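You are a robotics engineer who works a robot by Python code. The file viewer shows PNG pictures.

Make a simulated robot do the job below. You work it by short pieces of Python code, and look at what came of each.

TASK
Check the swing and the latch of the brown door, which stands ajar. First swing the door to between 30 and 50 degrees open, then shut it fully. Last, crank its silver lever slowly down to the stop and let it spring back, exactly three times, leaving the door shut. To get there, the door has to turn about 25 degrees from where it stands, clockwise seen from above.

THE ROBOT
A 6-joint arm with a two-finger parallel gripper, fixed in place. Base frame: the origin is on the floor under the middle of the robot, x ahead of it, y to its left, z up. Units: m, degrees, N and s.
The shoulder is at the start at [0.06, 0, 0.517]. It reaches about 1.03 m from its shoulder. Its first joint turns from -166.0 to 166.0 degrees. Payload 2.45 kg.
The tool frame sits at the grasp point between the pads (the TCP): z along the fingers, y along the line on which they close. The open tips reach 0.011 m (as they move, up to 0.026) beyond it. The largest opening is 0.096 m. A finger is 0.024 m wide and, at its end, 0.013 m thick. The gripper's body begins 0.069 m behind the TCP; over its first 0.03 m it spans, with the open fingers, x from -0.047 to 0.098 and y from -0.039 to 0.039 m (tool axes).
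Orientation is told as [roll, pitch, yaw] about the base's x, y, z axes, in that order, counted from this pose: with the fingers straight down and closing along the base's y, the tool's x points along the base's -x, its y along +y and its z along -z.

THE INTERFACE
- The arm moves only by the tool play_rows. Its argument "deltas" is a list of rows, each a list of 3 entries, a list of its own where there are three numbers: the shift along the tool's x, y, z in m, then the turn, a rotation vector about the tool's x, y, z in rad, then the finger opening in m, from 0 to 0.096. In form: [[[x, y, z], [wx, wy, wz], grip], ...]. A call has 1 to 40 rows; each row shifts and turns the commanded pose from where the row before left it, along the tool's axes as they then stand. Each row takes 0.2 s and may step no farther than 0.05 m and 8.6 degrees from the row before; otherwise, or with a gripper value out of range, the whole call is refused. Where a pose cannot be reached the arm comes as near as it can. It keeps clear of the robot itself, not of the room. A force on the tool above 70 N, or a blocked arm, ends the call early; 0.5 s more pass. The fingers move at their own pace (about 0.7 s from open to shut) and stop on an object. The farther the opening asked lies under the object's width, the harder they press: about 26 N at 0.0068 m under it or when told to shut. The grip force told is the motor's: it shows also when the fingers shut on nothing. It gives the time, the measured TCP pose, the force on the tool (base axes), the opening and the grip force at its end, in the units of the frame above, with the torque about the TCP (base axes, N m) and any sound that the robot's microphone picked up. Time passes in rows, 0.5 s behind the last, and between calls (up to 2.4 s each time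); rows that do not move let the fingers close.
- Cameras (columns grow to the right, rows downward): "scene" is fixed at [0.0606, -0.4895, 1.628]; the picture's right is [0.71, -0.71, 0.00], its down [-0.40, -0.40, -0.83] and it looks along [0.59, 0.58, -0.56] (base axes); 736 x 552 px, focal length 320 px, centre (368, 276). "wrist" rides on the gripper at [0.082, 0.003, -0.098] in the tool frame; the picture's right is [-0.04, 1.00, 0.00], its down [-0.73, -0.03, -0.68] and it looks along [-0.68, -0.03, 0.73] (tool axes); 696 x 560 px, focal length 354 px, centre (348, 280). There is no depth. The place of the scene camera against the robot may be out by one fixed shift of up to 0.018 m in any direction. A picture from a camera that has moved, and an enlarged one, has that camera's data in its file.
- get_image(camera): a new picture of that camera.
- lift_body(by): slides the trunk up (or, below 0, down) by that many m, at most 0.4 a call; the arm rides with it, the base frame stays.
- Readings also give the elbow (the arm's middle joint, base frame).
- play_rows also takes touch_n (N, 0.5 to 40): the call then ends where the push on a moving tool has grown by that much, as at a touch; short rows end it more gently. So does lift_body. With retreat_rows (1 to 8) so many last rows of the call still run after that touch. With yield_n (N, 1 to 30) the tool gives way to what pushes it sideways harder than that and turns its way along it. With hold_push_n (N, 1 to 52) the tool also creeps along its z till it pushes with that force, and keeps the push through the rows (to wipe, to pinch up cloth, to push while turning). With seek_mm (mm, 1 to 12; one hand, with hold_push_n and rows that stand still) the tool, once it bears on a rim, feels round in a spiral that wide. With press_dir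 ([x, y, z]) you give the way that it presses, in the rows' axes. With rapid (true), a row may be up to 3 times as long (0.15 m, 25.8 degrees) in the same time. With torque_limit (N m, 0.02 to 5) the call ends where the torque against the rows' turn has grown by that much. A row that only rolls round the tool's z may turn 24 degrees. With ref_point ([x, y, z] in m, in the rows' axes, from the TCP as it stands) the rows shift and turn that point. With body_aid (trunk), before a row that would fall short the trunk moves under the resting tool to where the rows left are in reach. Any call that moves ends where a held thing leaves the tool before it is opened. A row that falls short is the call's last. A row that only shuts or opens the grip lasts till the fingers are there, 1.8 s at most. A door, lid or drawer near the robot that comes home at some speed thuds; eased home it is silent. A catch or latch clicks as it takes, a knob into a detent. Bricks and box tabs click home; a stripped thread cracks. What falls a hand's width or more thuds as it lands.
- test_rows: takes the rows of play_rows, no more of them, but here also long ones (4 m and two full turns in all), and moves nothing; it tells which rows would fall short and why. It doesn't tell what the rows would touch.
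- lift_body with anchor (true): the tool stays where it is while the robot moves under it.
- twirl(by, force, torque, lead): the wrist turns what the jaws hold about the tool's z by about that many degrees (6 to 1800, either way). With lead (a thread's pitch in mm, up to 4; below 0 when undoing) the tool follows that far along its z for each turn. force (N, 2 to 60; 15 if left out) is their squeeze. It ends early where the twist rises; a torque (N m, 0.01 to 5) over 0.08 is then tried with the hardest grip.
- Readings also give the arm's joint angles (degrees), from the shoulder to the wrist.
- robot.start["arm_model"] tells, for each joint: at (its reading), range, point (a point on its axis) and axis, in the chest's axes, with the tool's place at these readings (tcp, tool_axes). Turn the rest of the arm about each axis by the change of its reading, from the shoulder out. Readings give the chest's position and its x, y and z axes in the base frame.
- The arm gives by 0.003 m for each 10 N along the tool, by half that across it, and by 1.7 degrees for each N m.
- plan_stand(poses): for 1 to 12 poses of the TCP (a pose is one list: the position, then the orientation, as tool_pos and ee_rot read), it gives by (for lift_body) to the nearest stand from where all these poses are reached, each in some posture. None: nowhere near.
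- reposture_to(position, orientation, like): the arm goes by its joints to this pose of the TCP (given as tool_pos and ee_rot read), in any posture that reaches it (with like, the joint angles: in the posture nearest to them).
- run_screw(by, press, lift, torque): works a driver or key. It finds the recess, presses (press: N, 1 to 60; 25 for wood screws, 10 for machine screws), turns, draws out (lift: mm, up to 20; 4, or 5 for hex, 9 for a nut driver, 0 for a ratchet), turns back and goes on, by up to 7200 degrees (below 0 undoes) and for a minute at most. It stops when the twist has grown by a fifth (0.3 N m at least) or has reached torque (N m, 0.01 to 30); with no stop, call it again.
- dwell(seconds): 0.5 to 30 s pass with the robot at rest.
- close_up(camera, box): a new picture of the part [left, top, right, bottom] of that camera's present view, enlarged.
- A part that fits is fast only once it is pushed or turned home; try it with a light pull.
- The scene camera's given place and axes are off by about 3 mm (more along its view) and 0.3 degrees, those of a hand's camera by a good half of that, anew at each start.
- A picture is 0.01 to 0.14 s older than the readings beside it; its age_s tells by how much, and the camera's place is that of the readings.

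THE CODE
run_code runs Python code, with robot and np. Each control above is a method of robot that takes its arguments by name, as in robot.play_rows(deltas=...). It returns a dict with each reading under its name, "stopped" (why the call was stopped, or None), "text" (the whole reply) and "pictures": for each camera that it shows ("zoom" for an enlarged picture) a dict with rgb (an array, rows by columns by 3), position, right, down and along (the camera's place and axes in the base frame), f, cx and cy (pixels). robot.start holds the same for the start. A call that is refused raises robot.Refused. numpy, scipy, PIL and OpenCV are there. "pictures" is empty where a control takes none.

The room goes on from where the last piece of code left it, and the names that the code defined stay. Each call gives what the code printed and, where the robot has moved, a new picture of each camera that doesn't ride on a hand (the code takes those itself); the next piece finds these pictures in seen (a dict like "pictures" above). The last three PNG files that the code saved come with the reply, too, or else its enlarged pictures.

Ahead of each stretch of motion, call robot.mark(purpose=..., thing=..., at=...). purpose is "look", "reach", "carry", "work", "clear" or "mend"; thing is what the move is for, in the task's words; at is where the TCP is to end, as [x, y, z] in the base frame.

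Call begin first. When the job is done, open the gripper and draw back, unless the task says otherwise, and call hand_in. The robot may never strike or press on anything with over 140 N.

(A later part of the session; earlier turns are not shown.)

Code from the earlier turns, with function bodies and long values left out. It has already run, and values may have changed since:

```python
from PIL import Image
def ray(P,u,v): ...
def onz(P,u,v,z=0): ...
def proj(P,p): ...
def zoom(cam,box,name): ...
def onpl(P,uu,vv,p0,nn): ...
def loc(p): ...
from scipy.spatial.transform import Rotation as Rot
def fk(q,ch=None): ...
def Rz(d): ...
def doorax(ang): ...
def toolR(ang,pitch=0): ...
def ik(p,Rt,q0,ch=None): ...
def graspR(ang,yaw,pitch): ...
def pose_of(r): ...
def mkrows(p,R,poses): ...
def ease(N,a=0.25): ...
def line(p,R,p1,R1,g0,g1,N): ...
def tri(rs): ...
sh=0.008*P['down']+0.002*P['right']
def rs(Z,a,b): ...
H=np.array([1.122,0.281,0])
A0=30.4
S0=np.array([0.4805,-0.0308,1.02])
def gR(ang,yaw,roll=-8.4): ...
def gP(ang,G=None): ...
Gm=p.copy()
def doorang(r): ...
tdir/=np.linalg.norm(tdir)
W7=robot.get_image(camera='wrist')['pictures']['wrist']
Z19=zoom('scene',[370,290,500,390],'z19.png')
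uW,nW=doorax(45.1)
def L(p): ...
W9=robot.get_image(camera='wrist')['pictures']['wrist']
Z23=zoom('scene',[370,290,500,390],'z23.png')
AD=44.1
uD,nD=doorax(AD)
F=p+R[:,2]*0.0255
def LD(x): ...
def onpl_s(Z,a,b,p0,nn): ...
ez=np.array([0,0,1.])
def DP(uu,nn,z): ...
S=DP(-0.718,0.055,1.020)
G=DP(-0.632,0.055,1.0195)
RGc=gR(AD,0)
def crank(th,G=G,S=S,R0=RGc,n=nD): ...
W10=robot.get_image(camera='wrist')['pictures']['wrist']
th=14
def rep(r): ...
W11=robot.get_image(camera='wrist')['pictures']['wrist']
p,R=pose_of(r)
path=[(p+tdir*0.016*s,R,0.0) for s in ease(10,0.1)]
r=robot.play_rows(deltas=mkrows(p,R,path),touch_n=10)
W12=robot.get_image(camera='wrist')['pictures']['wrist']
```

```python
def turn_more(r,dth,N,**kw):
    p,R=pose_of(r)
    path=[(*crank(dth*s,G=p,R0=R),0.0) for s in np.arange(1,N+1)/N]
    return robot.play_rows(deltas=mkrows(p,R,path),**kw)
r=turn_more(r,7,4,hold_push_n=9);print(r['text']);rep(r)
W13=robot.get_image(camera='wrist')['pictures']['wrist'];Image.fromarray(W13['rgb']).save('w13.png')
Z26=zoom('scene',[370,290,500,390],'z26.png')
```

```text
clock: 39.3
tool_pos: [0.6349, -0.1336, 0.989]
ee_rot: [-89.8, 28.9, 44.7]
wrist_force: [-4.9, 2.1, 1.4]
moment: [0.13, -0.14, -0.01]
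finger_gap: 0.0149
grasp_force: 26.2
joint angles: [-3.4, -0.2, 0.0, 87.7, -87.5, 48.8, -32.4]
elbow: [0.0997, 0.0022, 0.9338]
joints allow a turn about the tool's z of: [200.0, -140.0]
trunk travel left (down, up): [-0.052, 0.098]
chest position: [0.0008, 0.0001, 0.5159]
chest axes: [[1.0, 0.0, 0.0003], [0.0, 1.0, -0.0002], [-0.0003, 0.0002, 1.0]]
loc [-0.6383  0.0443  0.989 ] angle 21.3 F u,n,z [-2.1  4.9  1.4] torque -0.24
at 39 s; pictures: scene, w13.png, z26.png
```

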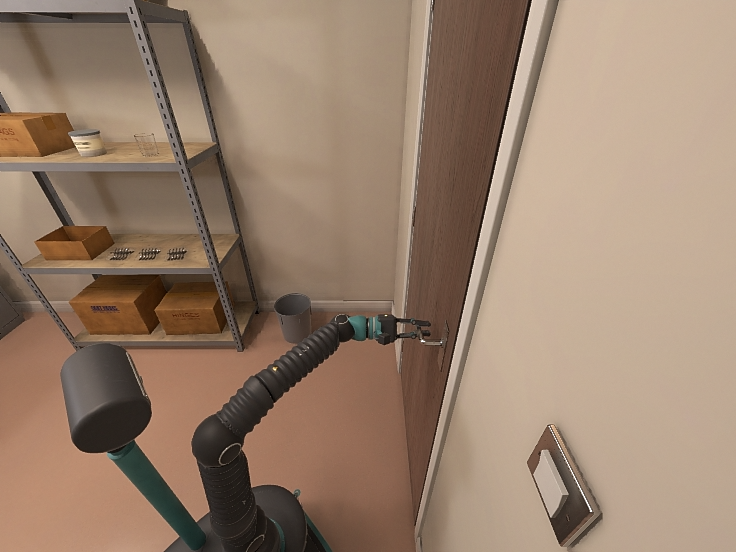

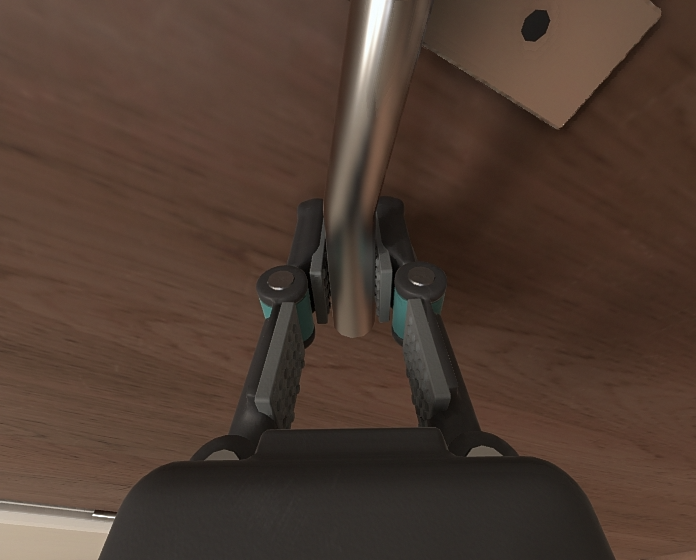

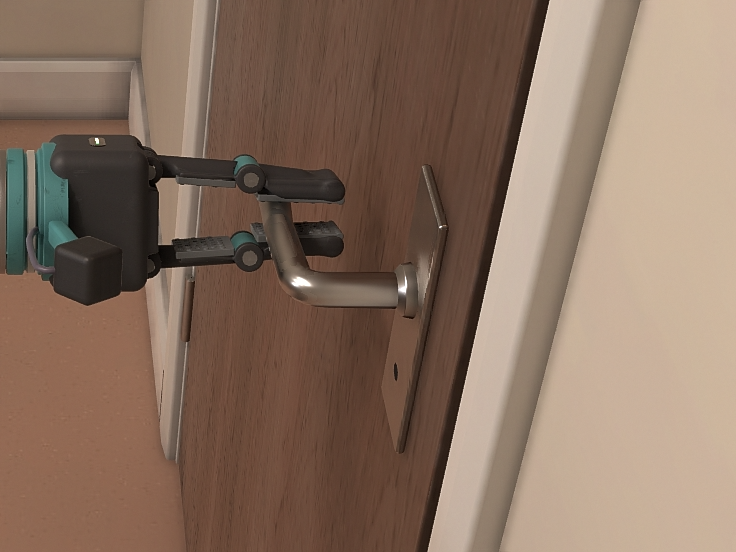

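```python
r=turn_more(r,3,5,hold_push_n=13);print(r['text']);rep(r)
W14=robot.get_image(camera='wrist')['pictures']['wrist'];Image.fromarray(W14['rgb']).save('w14.png')
Z27=zoom('scene',[370,290,500,390],'z27.png')
```

```text
clock: 40.6
tool_pos: [0.6352, -0.1334, 0.9847]
ee_rot: [-90.0, 31.6, 44.6]
wrist_force: [-9.5, 5.9, 0.4]
moment: [0.25, -0.2, 0.24]
finger_gap: 0.0149
grasp_force: 25.7
joint angles: [-3.2, -0.3, 0.0, 88.5, -88.3, 48.6, -34.1]
elbow: [0.0982, 0.003, 0.9303]
joints allow a turn about the tool's z of: [200.0, -130.0]
trunk travel left (down, up): [-0.052, 0.098]
chest position: [0.0008, 0.0002, 0.5159]
chest axes: [[1.0, 0.0002, 0.0005], [-0.0002, 1.0, -0.0005], [-0.0005, 0.0005, 1.0]]
loc [-0.638   0.0442  0.9847] angle 23.8 F u,n,z [-2.7 10.8  0.4] torque -0.25
at 41 s; pictures: scene, w14.png, z27.png
```

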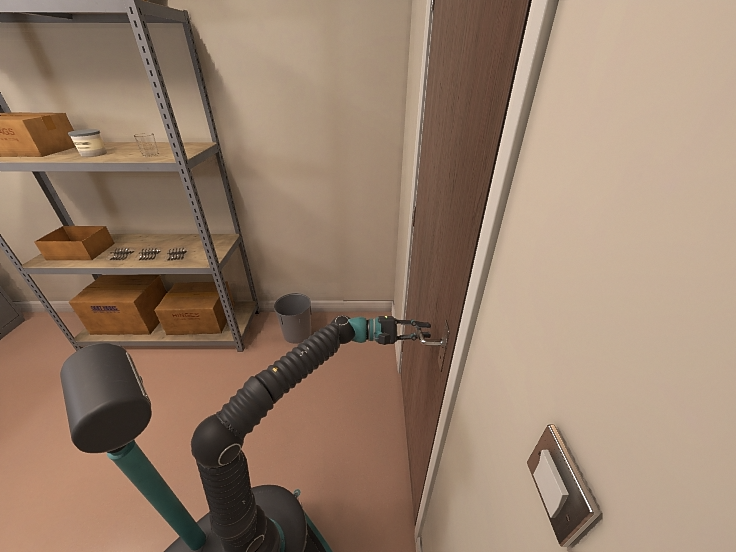

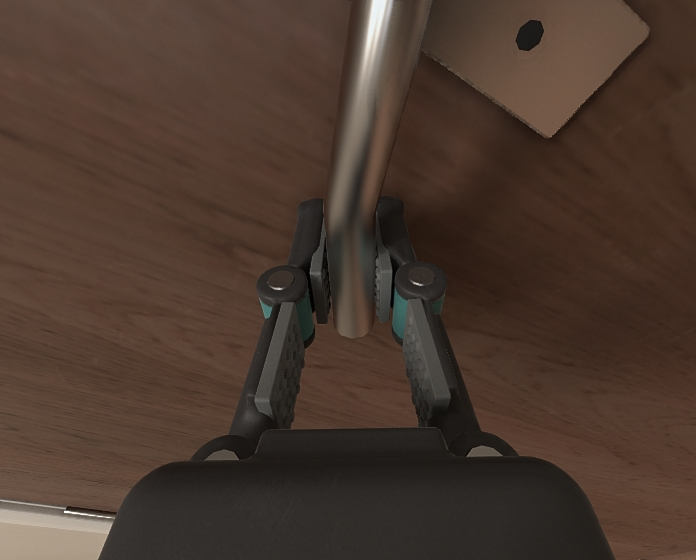

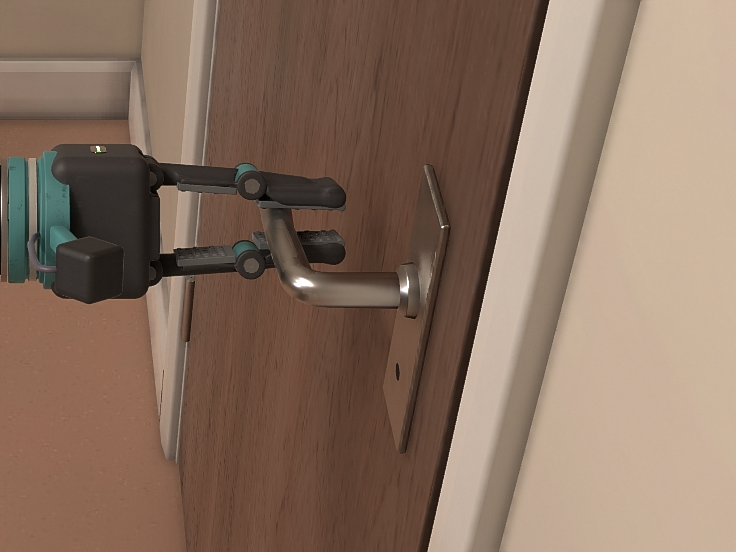

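```python
r=turn_more(r,3,5,hold_push_n=15);print(r['text']);rep(r)
W15=robot.get_image(camera='wrist')['pictures']['wrist'];Image.fromarray(W15['rgb']).save('w15.png')
Z28=zoom('scene',[370,290,500,390],'z28.png')
```

```text
clock: 42.1
tool_pos: [0.636, -0.1348, 0.9812]
ee_rot: [-90.0, 34.6, 44.6]
wrist_force: [-9.1, 6.4, 0.0]
moment: [0.18, -0.21, 0.01]
finger_gap: 0.0149
grasp_force: 25.5
joint angles: [-2.9, -0.5, 0.0, 89.4, -89.0, 48.2, -36.2]
elbow: [0.0979, 0.0017, 0.9308]
joints allow a turn about the tool's z of: [210.0, -130.0]
trunk travel left (down, up): [-0.052, 0.098]
chest position: [0.0007, 0.0003, 0.5159]
chest axes: [[1.0, 0.0001, 0.0006], [-0.0001, 1.0, -0.0006], [-0.0006, 0.0006, 1.0]]
loc [-0.6384  0.0427  0.9812] angle 26.0 F u,n,z [-2.1 10.9  0. ] torque -0.2
at 42 s; pictures: scene, w15.png, z28.png
```

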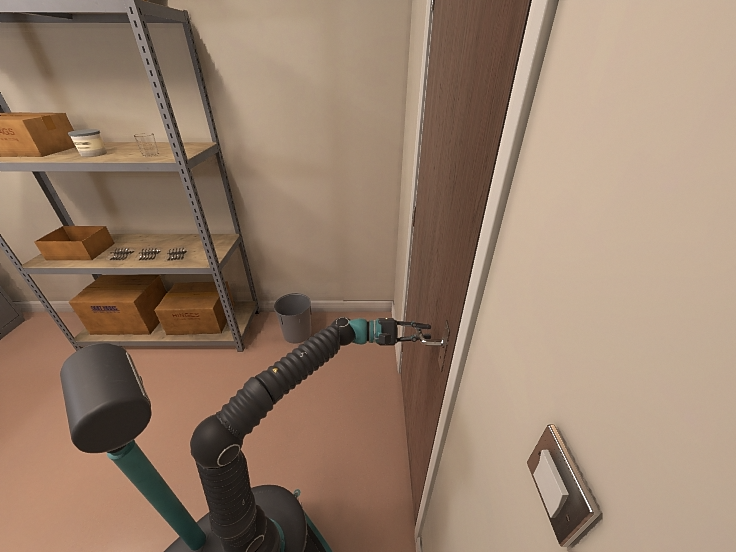

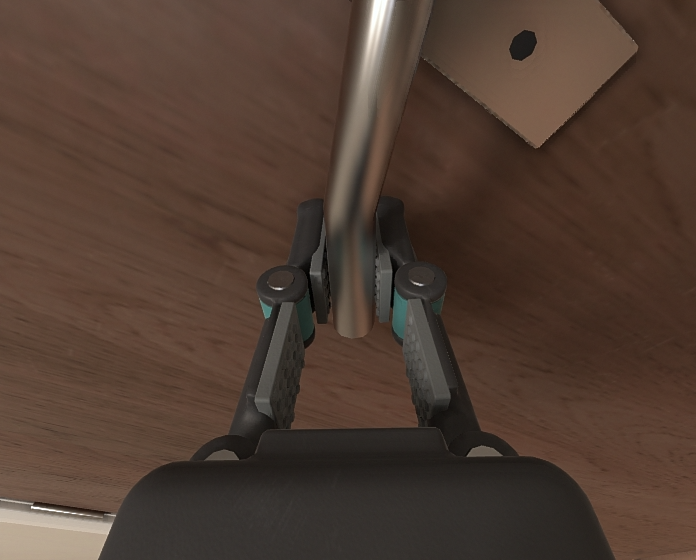

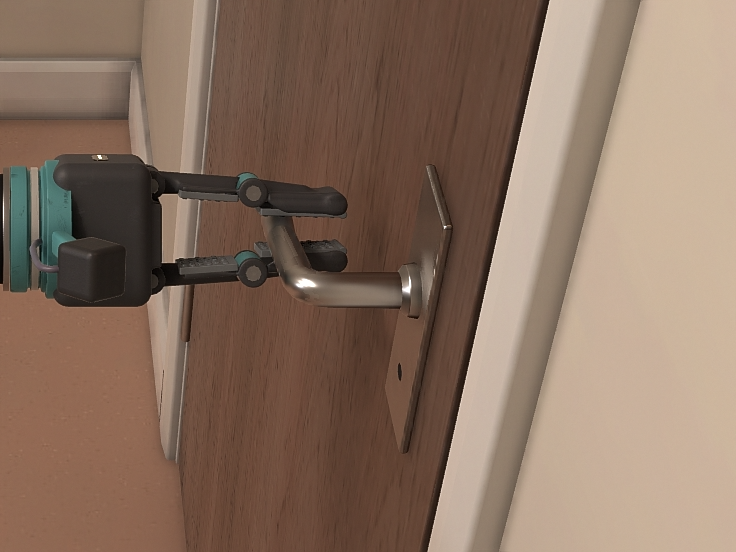

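```python
for k in range(2):
    n_before=LD(np.array(r['tool_pos']))[1]
    r=turn_more(r,2.5,4,hold_push_n=15);print(r['text']);rep(r)
    if n_before-LD(np.array(r['tool_pos']))[1]>0.0025 or r['stopped'] or 'heard' in r['text']: break
W16=robot.get_image(camera='wrist')['pictures']['wrist'];Image.fromarray(W16['rgb']).save('w16.png')
Z29=zoom('scene',[370,290,500,390],'z29.png')
```

```text
clock: 43.4
tool_pos: [0.6374, -0.1432, 0.9774]
ee_rot: [-89.6, 37.2, 45.1]
wrist_force: [-3.2, -1.0, 2.0]
moment: [0.18, -0.18, 0.2]
finger_gap: 0.0149
grasp_force: 26.3
joint angles: [-1.9, -0.1, 0.0, 89.3, -88.8, 47.0, -38.6]
elbow: [0.099, 0.001, 0.9332]
joints allow a turn about the tool's z of: [210.0, -130.0]
trunk travel left (down, up): [-0.052, 0.098]
chest position: [0.001, -0.0, 0.5159]
chest axes: [[1.0, -0.0008, 0.0002], [0.0008, 1.0, 0.0001], [-0.0002, -0.0001, 1.0]]
heard: click
loc [-0.6432  0.0357  0.9774] angle 29.7 F u,n,z [-3.   1.5  2. ] torque -0.28
at 43 s; pictures: scene, w16.png, z29.png
```

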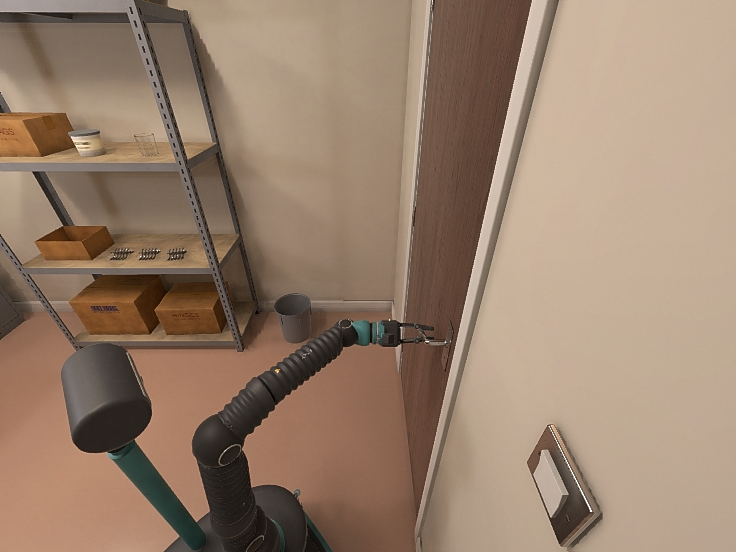

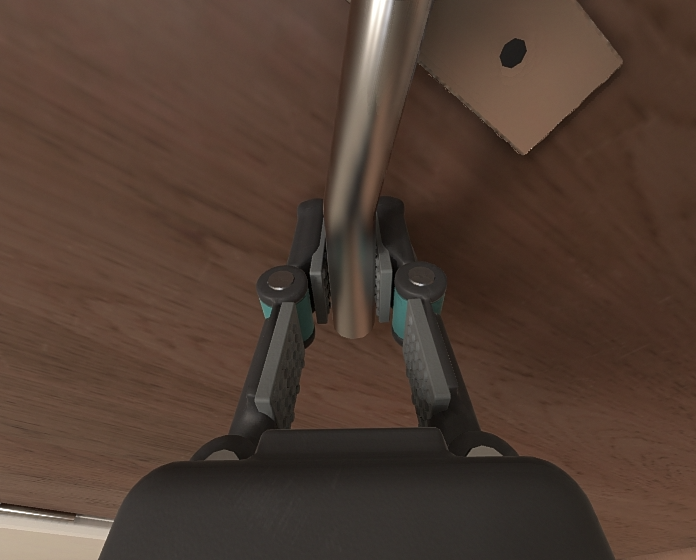

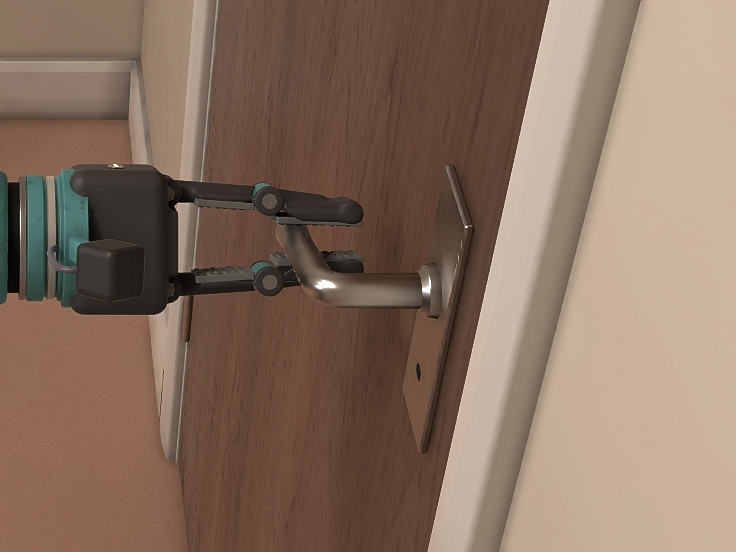

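```python
S2=H+Rz(1.25)@(S-H)
def crank2(th,G,R0): return crank(th,G=G,S=S2,R0=R0,n=nW)
def rep(r):
    p,R=pose_of(r);f=np.array(r.get('mean force',r['wrist_force']));m=np.array(r['moment'])
    d=p-S2;a=np.degrees(np.arctan2(-d[2],d@uW));tq=(np.cross(d,f)+m)@nW
    print('r',round(np.hypot(d@uW,d[2]),4),'n',round(d@nW,4),'angle',round(a,1),'F u,n,z',np.array([f@uW,f@nW,f[2]]).round(1),'torque',round(tq,2))
    return a,tq
rep(r)
p,R=pose_of(r)
path=[(*crank2(-29.0*s,p,R),0.0) for s in ease(8,0.25)]
robot.mark(purpose='work',thing='brown door (latch it shut)',at=[float(v) for v in path[-1][0]])
r=robot.play_rows(deltas=mkrows(p,R,path),hold_push_n=8);print(r['text']);rep(r)
W17=robot.get_image(camera='wrist')['pictures']['wrist'];Image.fromarray(W17['rgb']).save('w17.png')
Z30=zoom('scene',[370,290,500,390],'z30.png')
Z31=zoom('scene',[380,492,460,552],'z31.png')
```

```text
r 0.0868 n -0.005 angle 29.4 F u,n,z [-3.   1.6  2. ] torque -0.28
clock: 45.3
tool_pos: [0.646, -0.137, 1.0189]
ee_rot: [-89.6, 8.9, 44.9]
wrist_force: [-7.3, 2.3, -0.3]
moment: [0.09, -0.04, -0.06]
finger_gap: 0.0141
grasp_force: 26.0
joint angles: [-2.7, 2.2, 0.0, 80.5, -82.9, 48.3, -19.1]
elbow: [0.1158, 0.0022, 0.9317]
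joints allow a turn about the tool's z of: [190.0, -150.0]
trunk travel left (down, up): [-0.052, 0.098]
chest position: [0.0008, 0.0002, 0.5159]
chest axes: [[1.0, -0.0002, 0.0005], [0.0002, 1.0, -0.0003], [-0.0005, 0.0003, 1.0]]
r 0.0861 n -0.0067 angle 0.7 F u,n,z [-3.5  6.8 -0.3] torque -0.06
at 45 s; pictures: scene, w17.png, z30.png, z31.png
```

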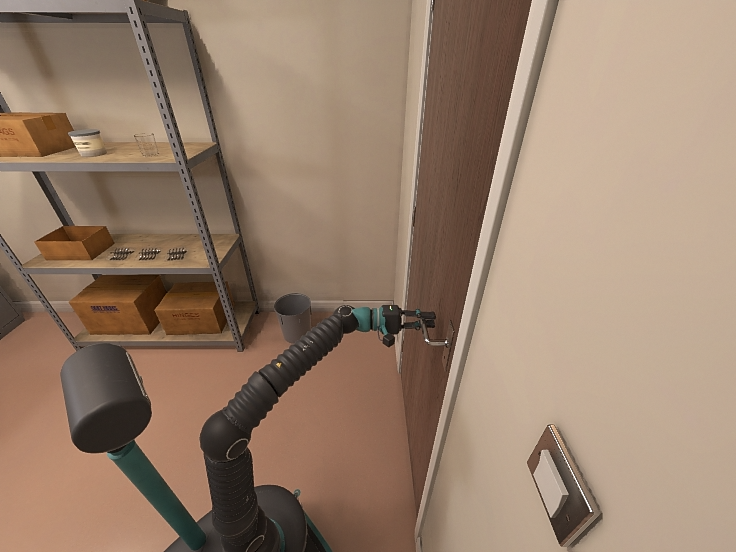

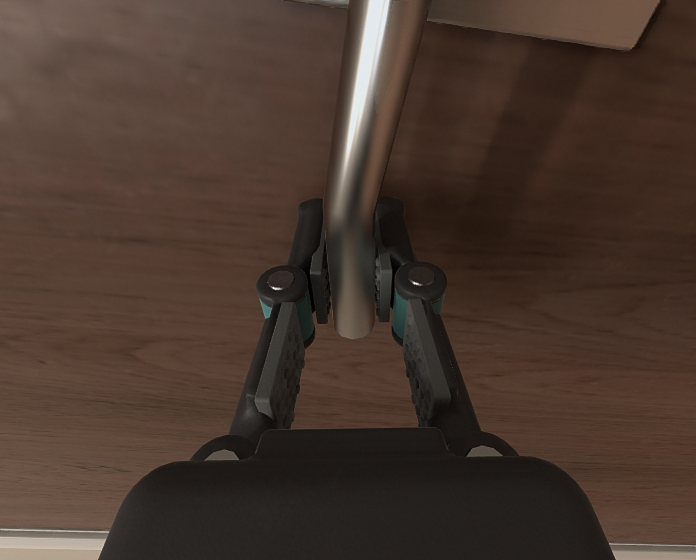

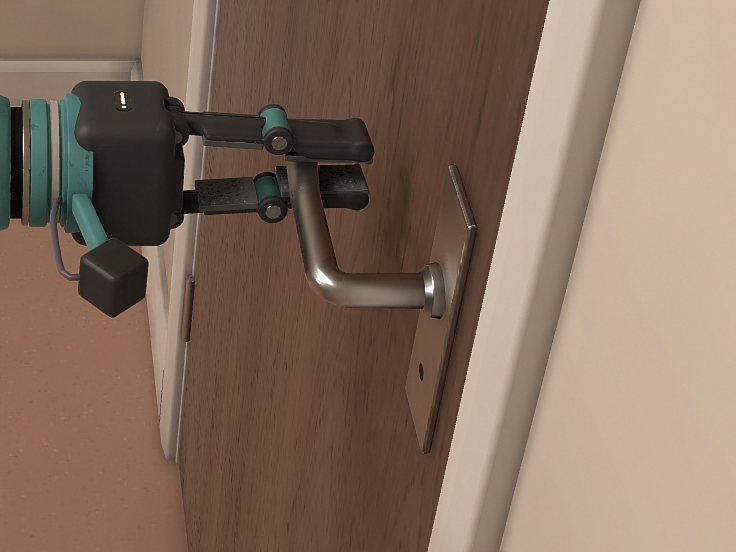

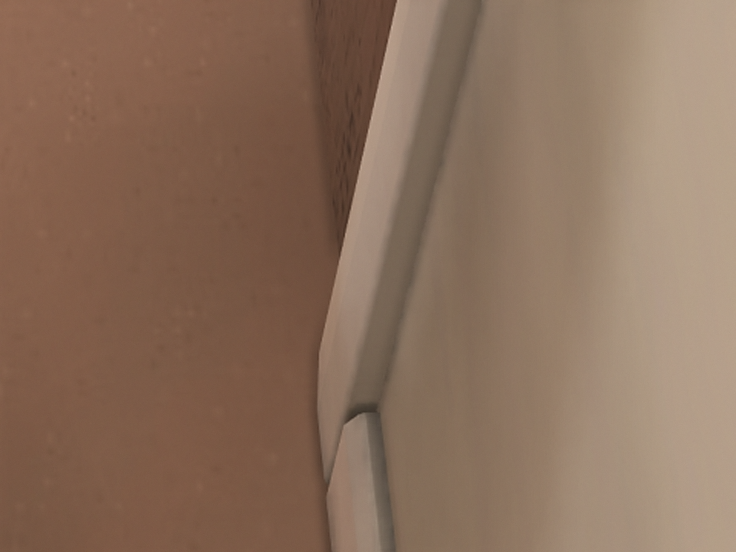

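```python
p,R=pose_of(r)
Rk=gR(45.1,0)
Gk=S2+uW*0.086+nW*0.001+ez*(-0.0005)
OP=0.04
def hand(th,out,dn):
    return (*crank2(th,Gk+Rk@np.array([-out,dn,0]),Rk),OP)
robot.mark(purpose='work',thing='silver lever (crank 1 of 3, down to the stop)',at=[float(v) for v in hand(40,0.008,0.012)[0]])
r=robot.play_rows(deltas=[[[0,0,0],[0,0,0],OP]]);rep(r)
p,R=pose_of(r)
h0=hand(0,0.008,0.010)
path=[(p+(h0[0]-p)*0.5,Rk,OP),h0]+[hand(t,0.008,0.012) for t in list(np.arange(2.5,30.1,2.5))+list(np.arange(31.7,60,1.7))]
r=robot.play_rows(deltas=mkrows(p,R,path),touch_n=12);print(r['text']);rep(r)
W18=robot.get_image(camera='wrist')['pictures']['wrist'];Image.fromarray(W18['rgb']).save('w18.png')
Z32=zoom('scene',[370,290,500,390],'z32.png')
```

```text
r 0.0864 n -0.0066 angle 0.9 F u,n,z [0.1 0.4 0.5] torque -0.05
clock: 52.3
tool_pos: [0.625, -0.1506, 0.9481]
ee_rot: [-90.0, 51.4, 45.1]
wrist_force: [3.5, 3.7, 3.0]
moment: [0.02, -0.05, -0.03]
finger_gap: 0.0408
grasp_force: 2.5
joint angles: [-0.7, -2.3, 0.0, 96.1, -93.7, 45.8, -46.1]
elbow: [0.0829, -0.001, 0.9359]
joints allow a turn about the tool's z of: [210.0, -120.0]
trunk travel left (down, up): [-0.052, 0.098]
chest position: [0.001, 0.0002, 0.5158]
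chest axes: [[1.0, 0.0, -0.0002], [0.0, 1.0, -0.0003], [0.0002, 0.0003, 1.0]]
stopped in row 24: the force on the tool changed by as much as was asked; the commanded pose now lies on the row's line, as far along as the tool got
r 0.0947 n -0.0014 angle 49.4 F u,n,z [5.1 0.1 3. ] torque -0.6
at 52 s; pictures: scene, w18.png, z32.png
```

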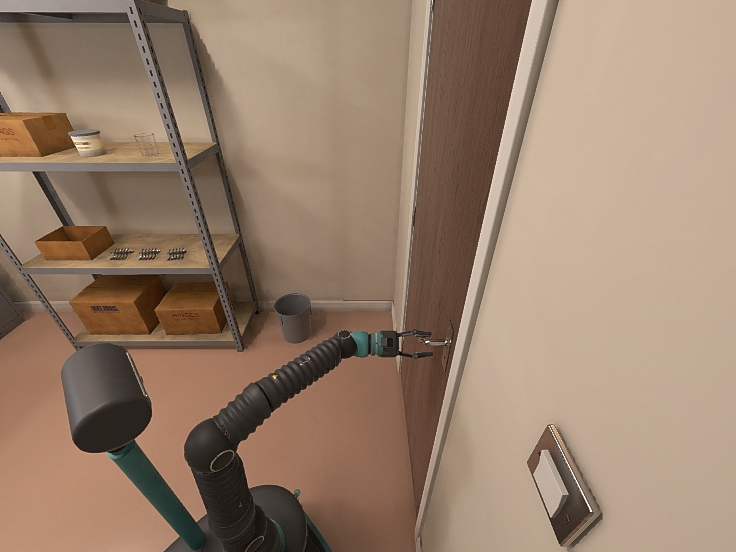

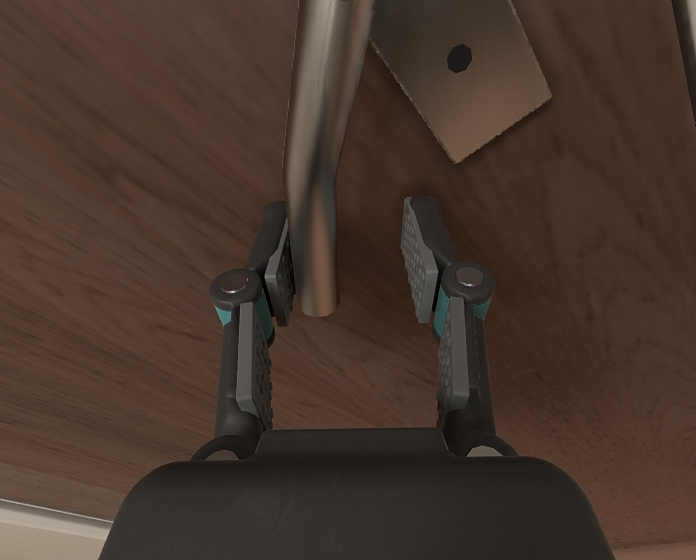

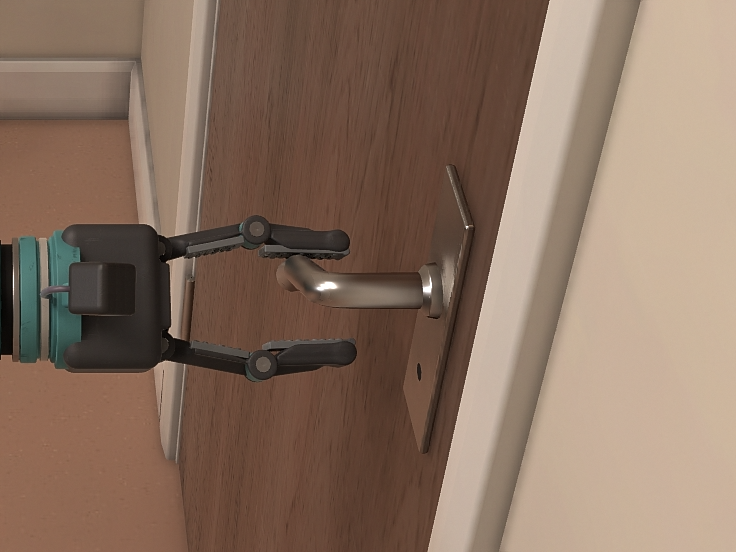

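```python
p,R=pose_of(r)
o,d=ray(W18,319,308);tp=onpl(W18,319,308,p-R[:,2]*0.002,R[:,2]);print('tip in tool',R.T@(tp-p))
TS=42.5;OUT=0.056
off=[hand(TS,o_,0.012) for o_ in (0.016,0.030,0.044,0.053)]
up=[hand(TS*(1-s),OUT,0.012*(1-s)) for s in ease(7,0.15)]
robot.mark(purpose='work',thing='silver lever (let it spring back, 1 of 3)',at=[float(v) for v in up[-1][0]])
r=robot.play_rows(deltas=mkrows(p,R,off+up));print(r['text']);rep(r);print(up[-1][0])
W19=robot.get_image(camera='wrist')['pictures']['wrist'];Image.fromarray(W19['rgb']).save('w19.png')
Z33=zoom('scene',[370,290,500,390],'z33.png')
```

```text
tip in tool [-0.0207 -0.0123 -0.002 ]
clock: 55.0
tool_pos: [0.6804, -0.0918, 1.011]
ee_rot: [-89.9, 8.4, 44.9]
wrist_force: [0.6, -0.1, -0.1]
moment: [0.04, -0.04, 0.02]
finger_gap: 0.0397
grasp_force: 0.0
joint angles: [-7.9, 7.3, 0.0, 75.5, -84.3, 53.4, -17.5]
elbow: [0.1513, 0.0127, 0.9228]
joints allow a turn about the tool's z of: [190.0, -150.0]
trunk travel left (down, up): [-0.052, 0.098]
chest position: [0.001, 0.0001, 0.5159]
chest axes: [[1.0, 0.0001, -0.0001], [-0.0001, 1.0, -0.0001], [0.0001, 0.0001, 1.0]]
r 0.1427 n 0.0008 angle 3.6 F u,n,z [ 0.4 -0.5 -0.1] torque -0.05
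[ 0.6795 -0.0924  1.0113]
at 55 s; pictures: scene, w19.png, z33.png
```

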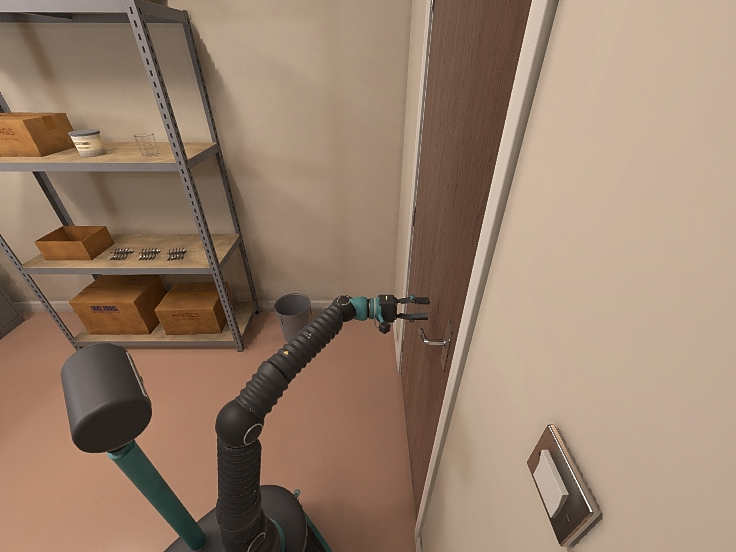

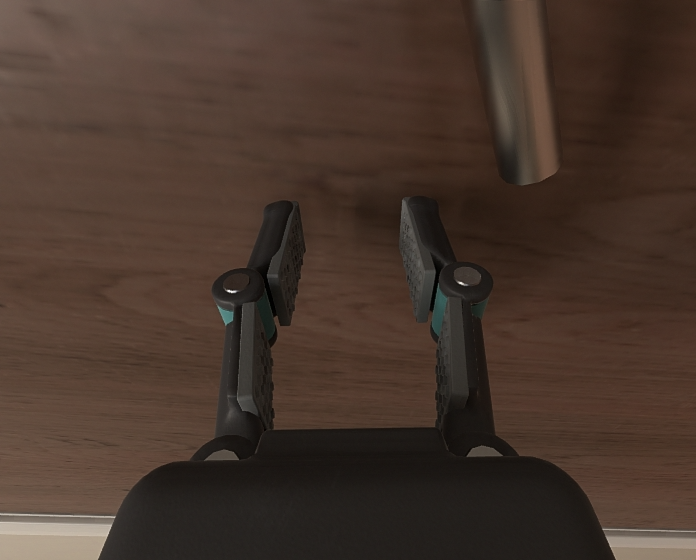

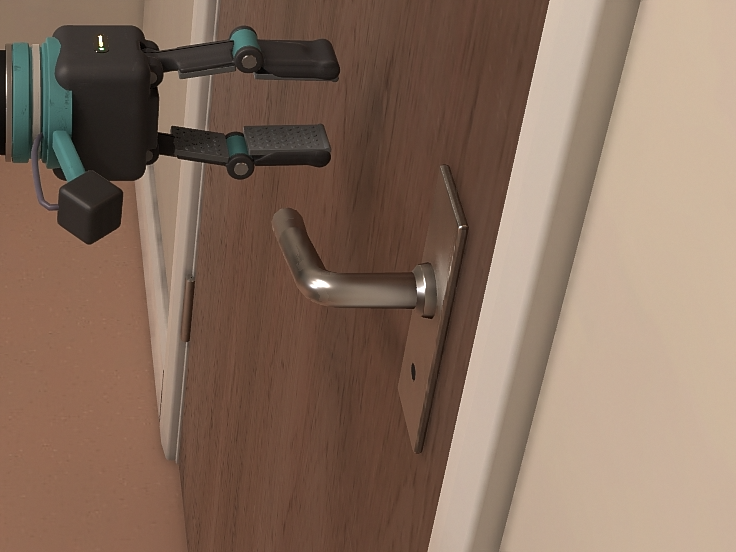

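```python
p,R=pose_of(r)
robot.mark(purpose='mend',thing='brown door (press it home so the lever springs back)',at=[float(v) for v in p-nW*0.033])
path=[(p-nW*d_,R,OP) for d_ in list(np.arange(0.005,0.0251,0.005))+list(np.arange(0.027,0.0451,0.002))]
r=robot.play_rows(deltas=mkrows(p,R,path),touch_n=12);print(r['text']);rep(r)
W20=robot.get_image(camera='wrist')['pictures']['wrist'];Image.fromarray(W20['rgb']).save('w20.png')
Z34=zoom('scene',[370,290,500,390],'z34.png')
```

```text
clock: 57.8
tool_pos: [0.7008, -0.1151, 1.0118]
ee_rot: [-89.9, 8.3, 45.0]
wrist_force: [-3.6, 2.8, 0.2]
moment: [0.04, 0.05, 0.0]
finger_gap: 0.0397
grasp_force: 0.1
joint angles: [-5.0, 9.9, 0.0, 72.1, -83.2, 50.5, -18.8]
elbow: [0.1711, 0.0092, 0.9202]
joints allow a turn about the tool's z of: [190.0, -150.0]
trunk travel left (down, up): [-0.052, 0.098]
chest position: [0.001, 0.0002, 0.5159]
chest axes: [[1.0, -0.0003, 0.0001], [0.0003, 1.0, -0.0003], [-0.0001, 0.0003, 1.0]]
heard: thud
stopped in row 11: the force on the tool changed by as much as was asked; the commanded pose now lies on the row's line, as far along as the tool got
r 0.1406 n -0.0301 angle 3.3 F u,n,z [-0.6  4.5  0.2] torque -0.02
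at 58 s; pictures: scene, w20.png, z34.png
```

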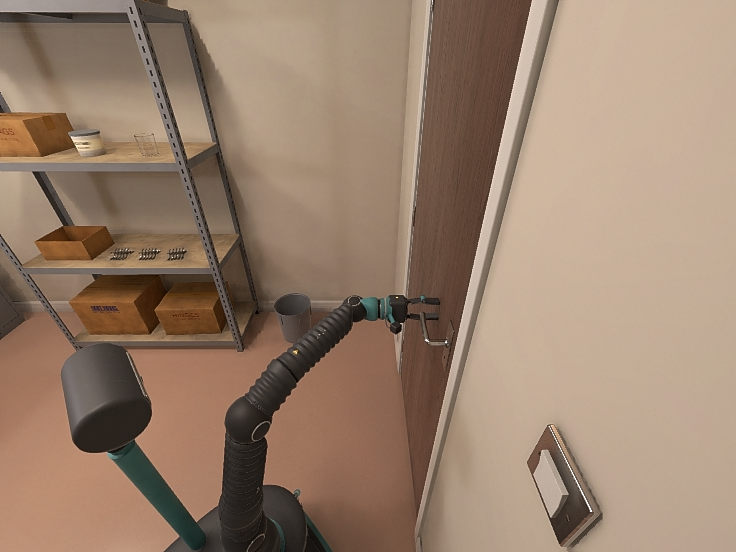

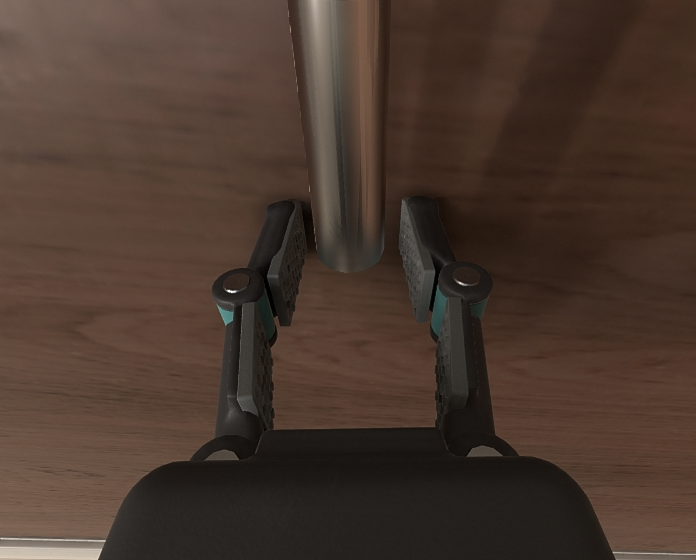

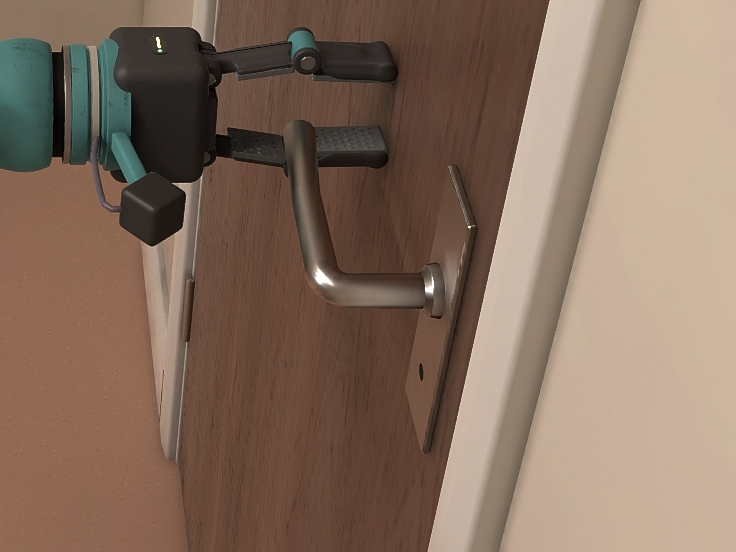

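```python
def hand(th,out,dn,nn=0.0):
    pp,RR=crank2(th,Gk+Rk@np.array([-out,dn,0]),Rk)
    return (pp+nW*nn,RR,OP)
def down_stroke(pc,Rc):
    ths=list(np.arange(2.5,35.1,2.5))+list(np.arange(36.7,52,1.7))
    path=[hand(t,0.008,0.012,0.002-0.005*min(t,42)/42) for t in ths]
    return robot.play_rows(deltas=mkrows(pc,Rc,path),touch_n=12)
p,R=pose_of(r)
path=[hand(0,0.054+(0.008-0.054)*s**1.5,0.009*s**3,-0.031+0.033*(1-(1-s)**2)) for s in ease(7,0.25)]
robot.mark(purpose='reach',thing='silver lever',at=[float(v) for v in path[-1][0]])
r=robot.play_rows(deltas=mkrows(p,R,path));rep(r)
Z35=zoom('scene',[370,290,500,390],'z35.png')
assert not r['stopped']
robot.mark(purpose='work',thing='silver lever (crank 2 of 3, down to the stop)',at=[float(v) for v in hand(42.5,0.008,0.012)[0]])
r=down_stroke(*pose_of(r));print(r['text']);rep(r)
W21=robot.get_image(camera='wrist')['pictures']['wrist'];Image.fromarray(W21['rgb']).save('w21.png')
Z36=zoom('scene',[370,290,500,390],'z36.png')
```

```text
r 0.0949 n 0.0025 angle 7.1 F u,n,z [ 0.1 -0.3 -0.7] torque 0.04
clock: 64.1
tool_pos: [0.625, -0.1511, 0.9509]
ee_rot: [-89.6, 51.2, 45.5]
wrist_force: [3.8, 3.5, 3.5]
moment: [0.06, -0.06, -0.02]
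finger_gap: 0.041
grasp_force: 3.7
joint angles: [-0.5, -2.6, 0.0, 95.9, -93.0, 45.3, -46.7]
elbow: [0.081, 0.0014, 0.9316]
joints allow a turn about the tool's z of: [220.0, -120.0]
trunk travel left (down, up): [-0.052, 0.098]
chest position: [0.001, 0.0002, 0.5158]
chest axes: [[1.0, -0.0004, -0.0001], [0.0004, 1.0, -0.0003], [0.0001, 0.0003, 1.0]]
stopped in row 20: the force on the tool changed by as much as was asked; the commanded pose now lies on the row's line, as far along as the tool got
r 0.0924 n -0.0018 angle 48.4 F u,n,z [ 5.2 -0.2  3.5] torque -0.66
at 64 s; pictures: scene, z35.png, w21.png, z36.png
```

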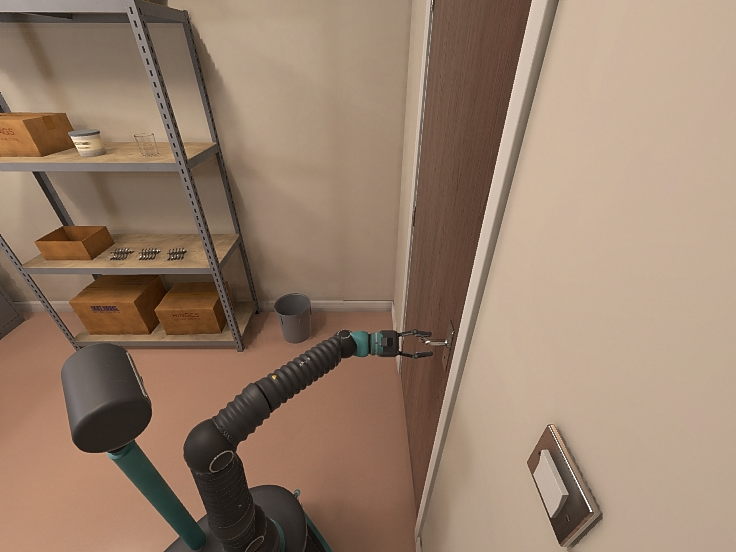

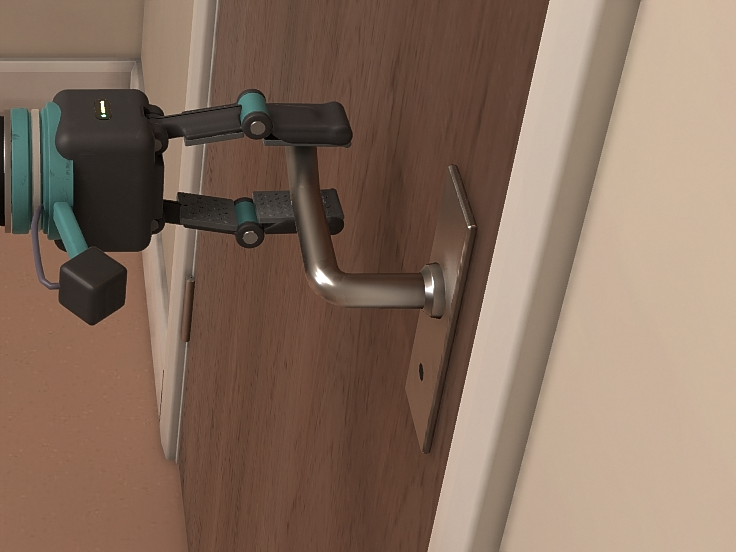

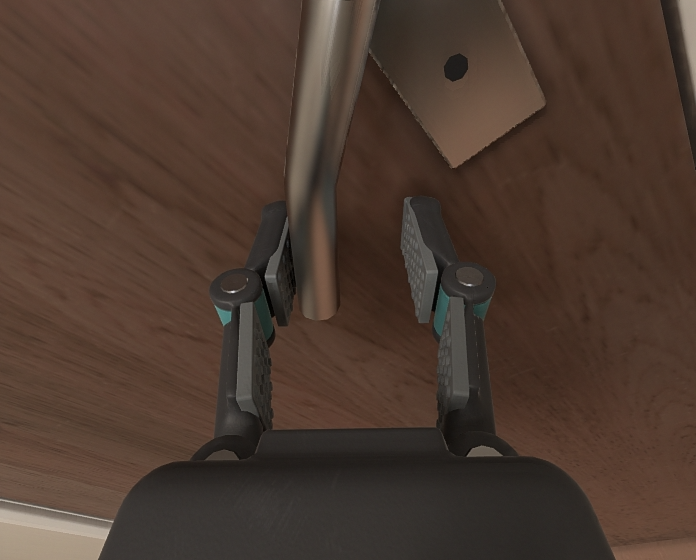

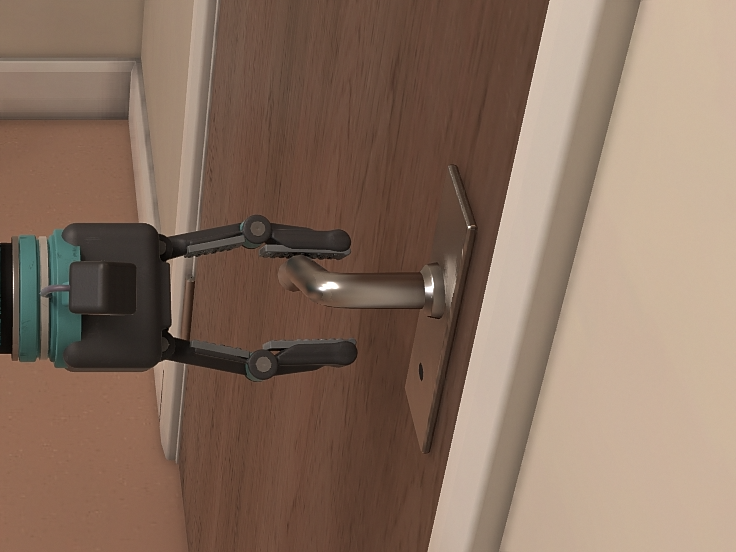

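```python
def slide_off():
    return [hand(TS,o_,0.012,n_) for o_,n_ in ((0.013,-0.005),(0.025,-0.0075),(0.038,-0.010),(0.048,-0.012),(0.054,-0.012))]
p,R=pose_of(r)
up=[hand(TS*(1-s),OUT,0.012*(1-s),-0.012+0.014*s) for s in ease(7,0.15)]
robot.mark(purpose='work',thing='silver lever (let it spring back, 2 of 3)',at=[float(v) for v in up[-1][0]])
r=robot.play_rows(deltas=mkrows(p,R,slide_off()+up));print(r['text']);rep(r)
W22=robot.get_image(camera='wrist')['pictures']['wrist'];Image.fromarray(W22['rgb']).save('w22.png')
Z37=zoom('scene',[370,290,500,390],'z37.png')
```

```text
clock: 67.0
tool_pos: [0.6764, -0.092, 1.0081]
ee_rot: [-90.2, 9.1, 45.4]
wrist_force: [-1.2, 0.5, 0.7]
moment: [-0.04, -0.02, -0.02]
finger_gap: 0.0403
grasp_force: 0.1
joint angles: [-8.0, 6.5, 0.0, 77.2, -85.4, 52.9, -16.9]
elbow: [0.146, 0.0093, 0.9262]
joints allow a turn about the tool's z of: [190.0, -150.0]
trunk travel left (down, up): [-0.052, 0.098]
chest position: [0.001, 0.0001, 0.5159]
chest axes: [[1.0, 0.0001, 0.0], [-0.0001, 1.0, -0.0001], [0.0, 0.0001, 1.0]]
heard: thud
r 0.14 n 0.0035 angle 4.9 F u,n,z [-0.5  1.2  0.7] torque -0.08
at 67 s; pictures: scene, w22.png, z37.png
```

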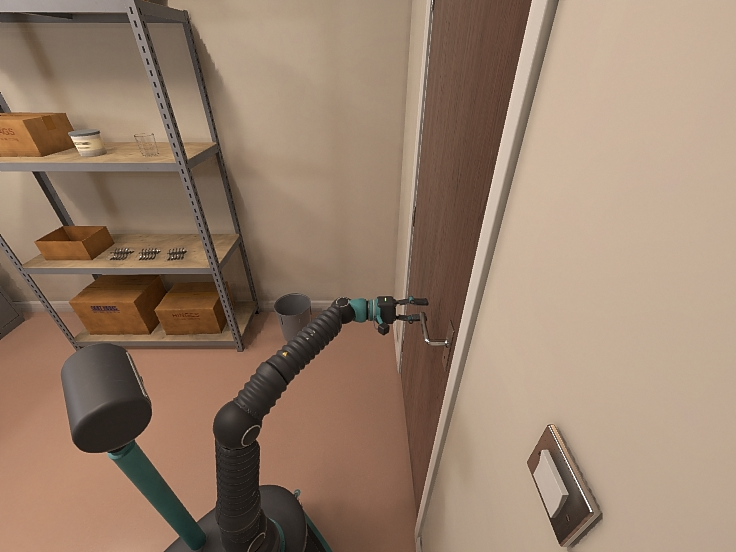

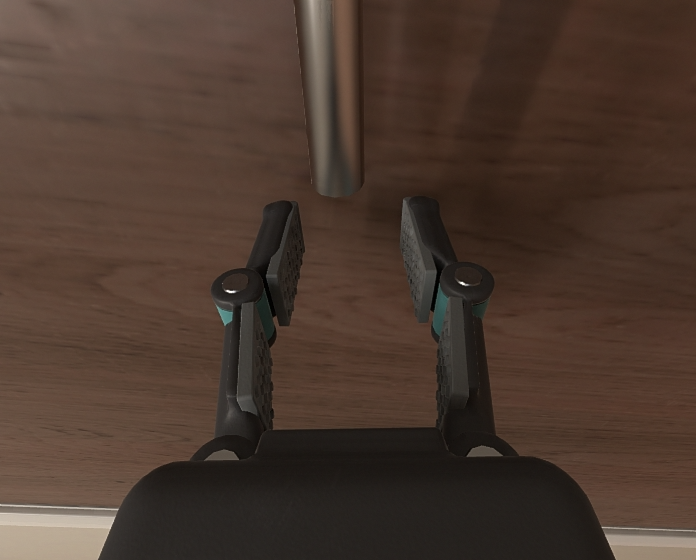

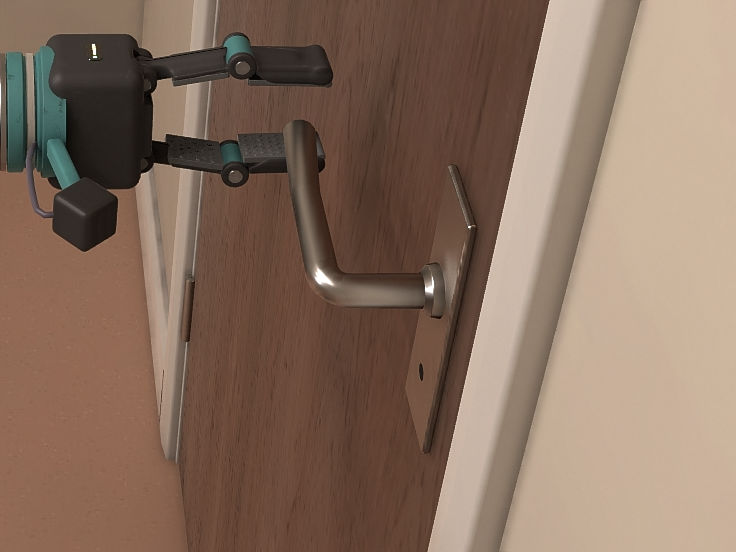

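```python
p,R=pose_of(r)
path=[hand(0,0.053+(0.008-0.053)*s,0.003+0.006*s**3,0.0025) for s in ease(5,0.25)]
robot.mark(purpose='reach',thing='silver lever',at=[float(v) for v in path[-1][0]])
r=robot.play_rows(deltas=mkrows(p,R,path));rep(r)
assert not r['stopped']
robot.mark(purpose='work',thing='silver lever (crank 3 of 3, down to the stop)',at=[float(v) for v in hand(42.5,0.008,0.012)[0]])
r=down_stroke(*pose_of(r));print(r['text']);rep(r)
W23=robot.get_image(camera='wrist')['pictures']['wrist'];Image.fromarray(W23['rgb']).save('w23.png')
Z38=zoom('scene',[370,290,500,390],'z38.png')
```

```text
r 0.0934 n 0.003 angle 6.6 F u,n,z [-0.6 -0.6  0. ] torque 0.02
clock: 73.1
tool_pos: [0.624, -0.1507, 0.9493]
ee_rot: [-90.5, 51.6, 44.9]
wrist_force: [3.5, 3.2, 2.6]
moment: [0.05, -0.05, 0.01]
finger_gap: 0.0416
grasp_force: 3.3
joint angles: [-0.6, -2.6, 0.0, 96.5, -94.4, 45.4, -45.6]
elbow: [0.0804, 0.0006, 0.9351]
joints allow a turn about the tool's z of: [210.0, -120.0]
trunk travel left (down, up): [-0.052, 0.098]
chest position: [0.001, 0.0002, 0.5158]
chest axes: [[1.0, 0.0001, -0.0001], [-0.0001, 1.0, -0.0004], [0.0001, 0.0004, 1.0]]
stopped in row 21: the force on the tool changed by as much as was asked; the commanded pose now lies on the row's line, as far along as the tool got
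r 0.0933 n -0.0008 angle 49.3 F u,n,z [ 4.7 -0.2  2.6] torque -0.56
at 73 s; pictures: scene, w23.png, z38.png
```

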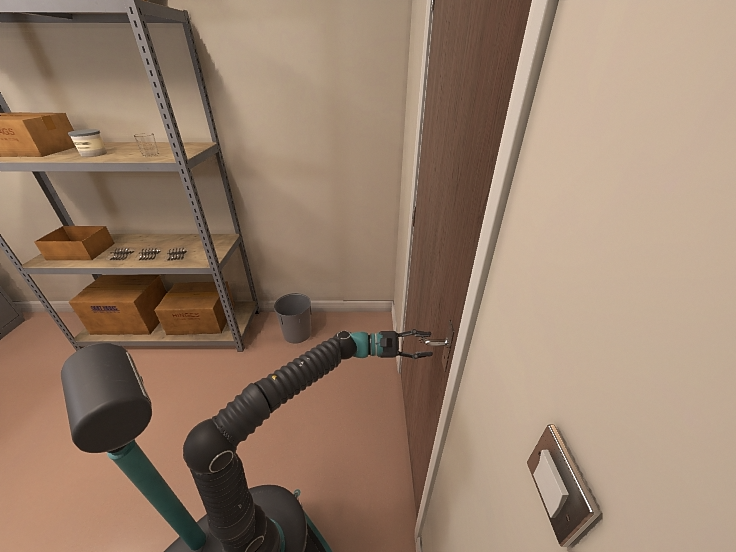

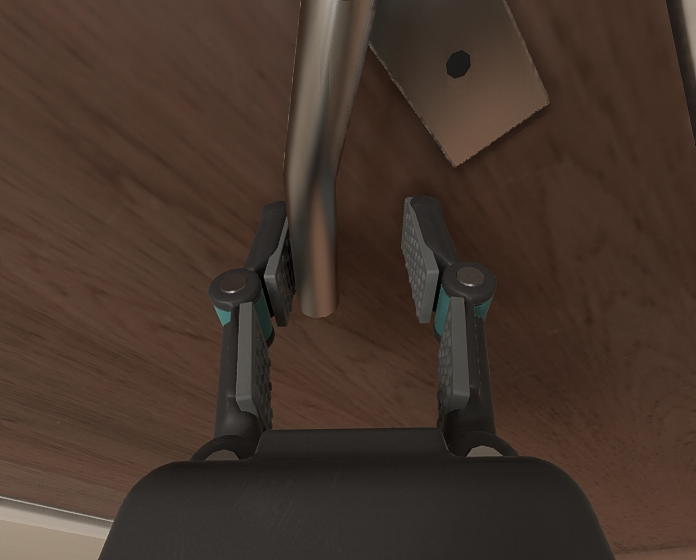

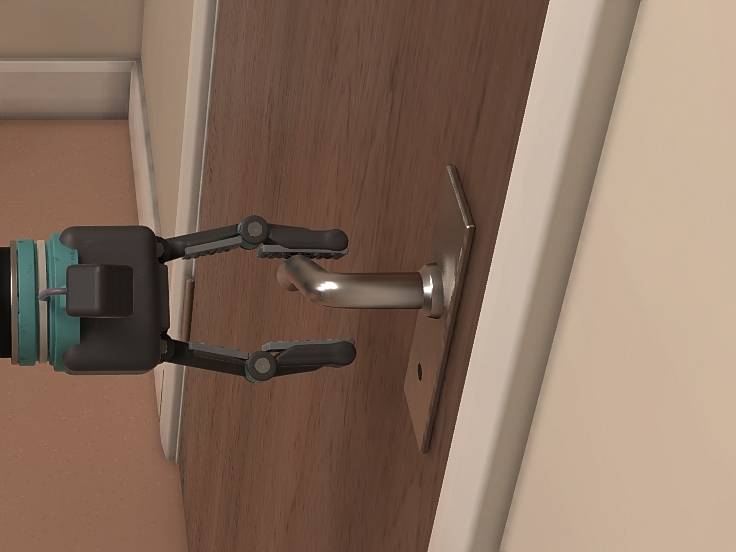

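```python
p,R=pose_of(r)
off=slide_off()
robot.mark(purpose='work',thing='silver lever (let it spring back, 3 of 3)',at=[float(v) for v in off[-1][0]])
r=robot.play_rows(deltas=mkrows(p,R,off));print(r['text']);rep(r)
Z39=zoom('scene',[370,290,500,390],'z39.png')
```

```text
clock: 74.5
tool_pos: [0.6503, -0.1396, 0.9115]
ee_rot: [-89.9, 51.1, 44.9]
wrist_force: [-0.1, 0.6, 0.8]
moment: [0.01, -0.02, -0.04]
finger_gap: 0.0401
grasp_force: 0.0
joint angles: [-2.3, 1.1, 0.0, 97.8, -98.0, 48.1, -39.1]
elbow: [0.1099, 0.0017, 0.9326]
joints allow a turn about the tool's z of: [210.0, -130.0]
trunk travel left (down, up): [-0.052, 0.098]
chest position: [0.001, 0.0001, 0.5158]
chest axes: [[1.0, -0.0007, -0.0001], [0.0007, 1.0, -0.0001], [0.0001, 0.0001, 1.0]]
heard: thud
r 0.1393 n -0.0116 angle 51.2 F u,n,z [0.4 0.5 0.8] torque -0.13
at 74 s; pictures: scene, z39.png
```

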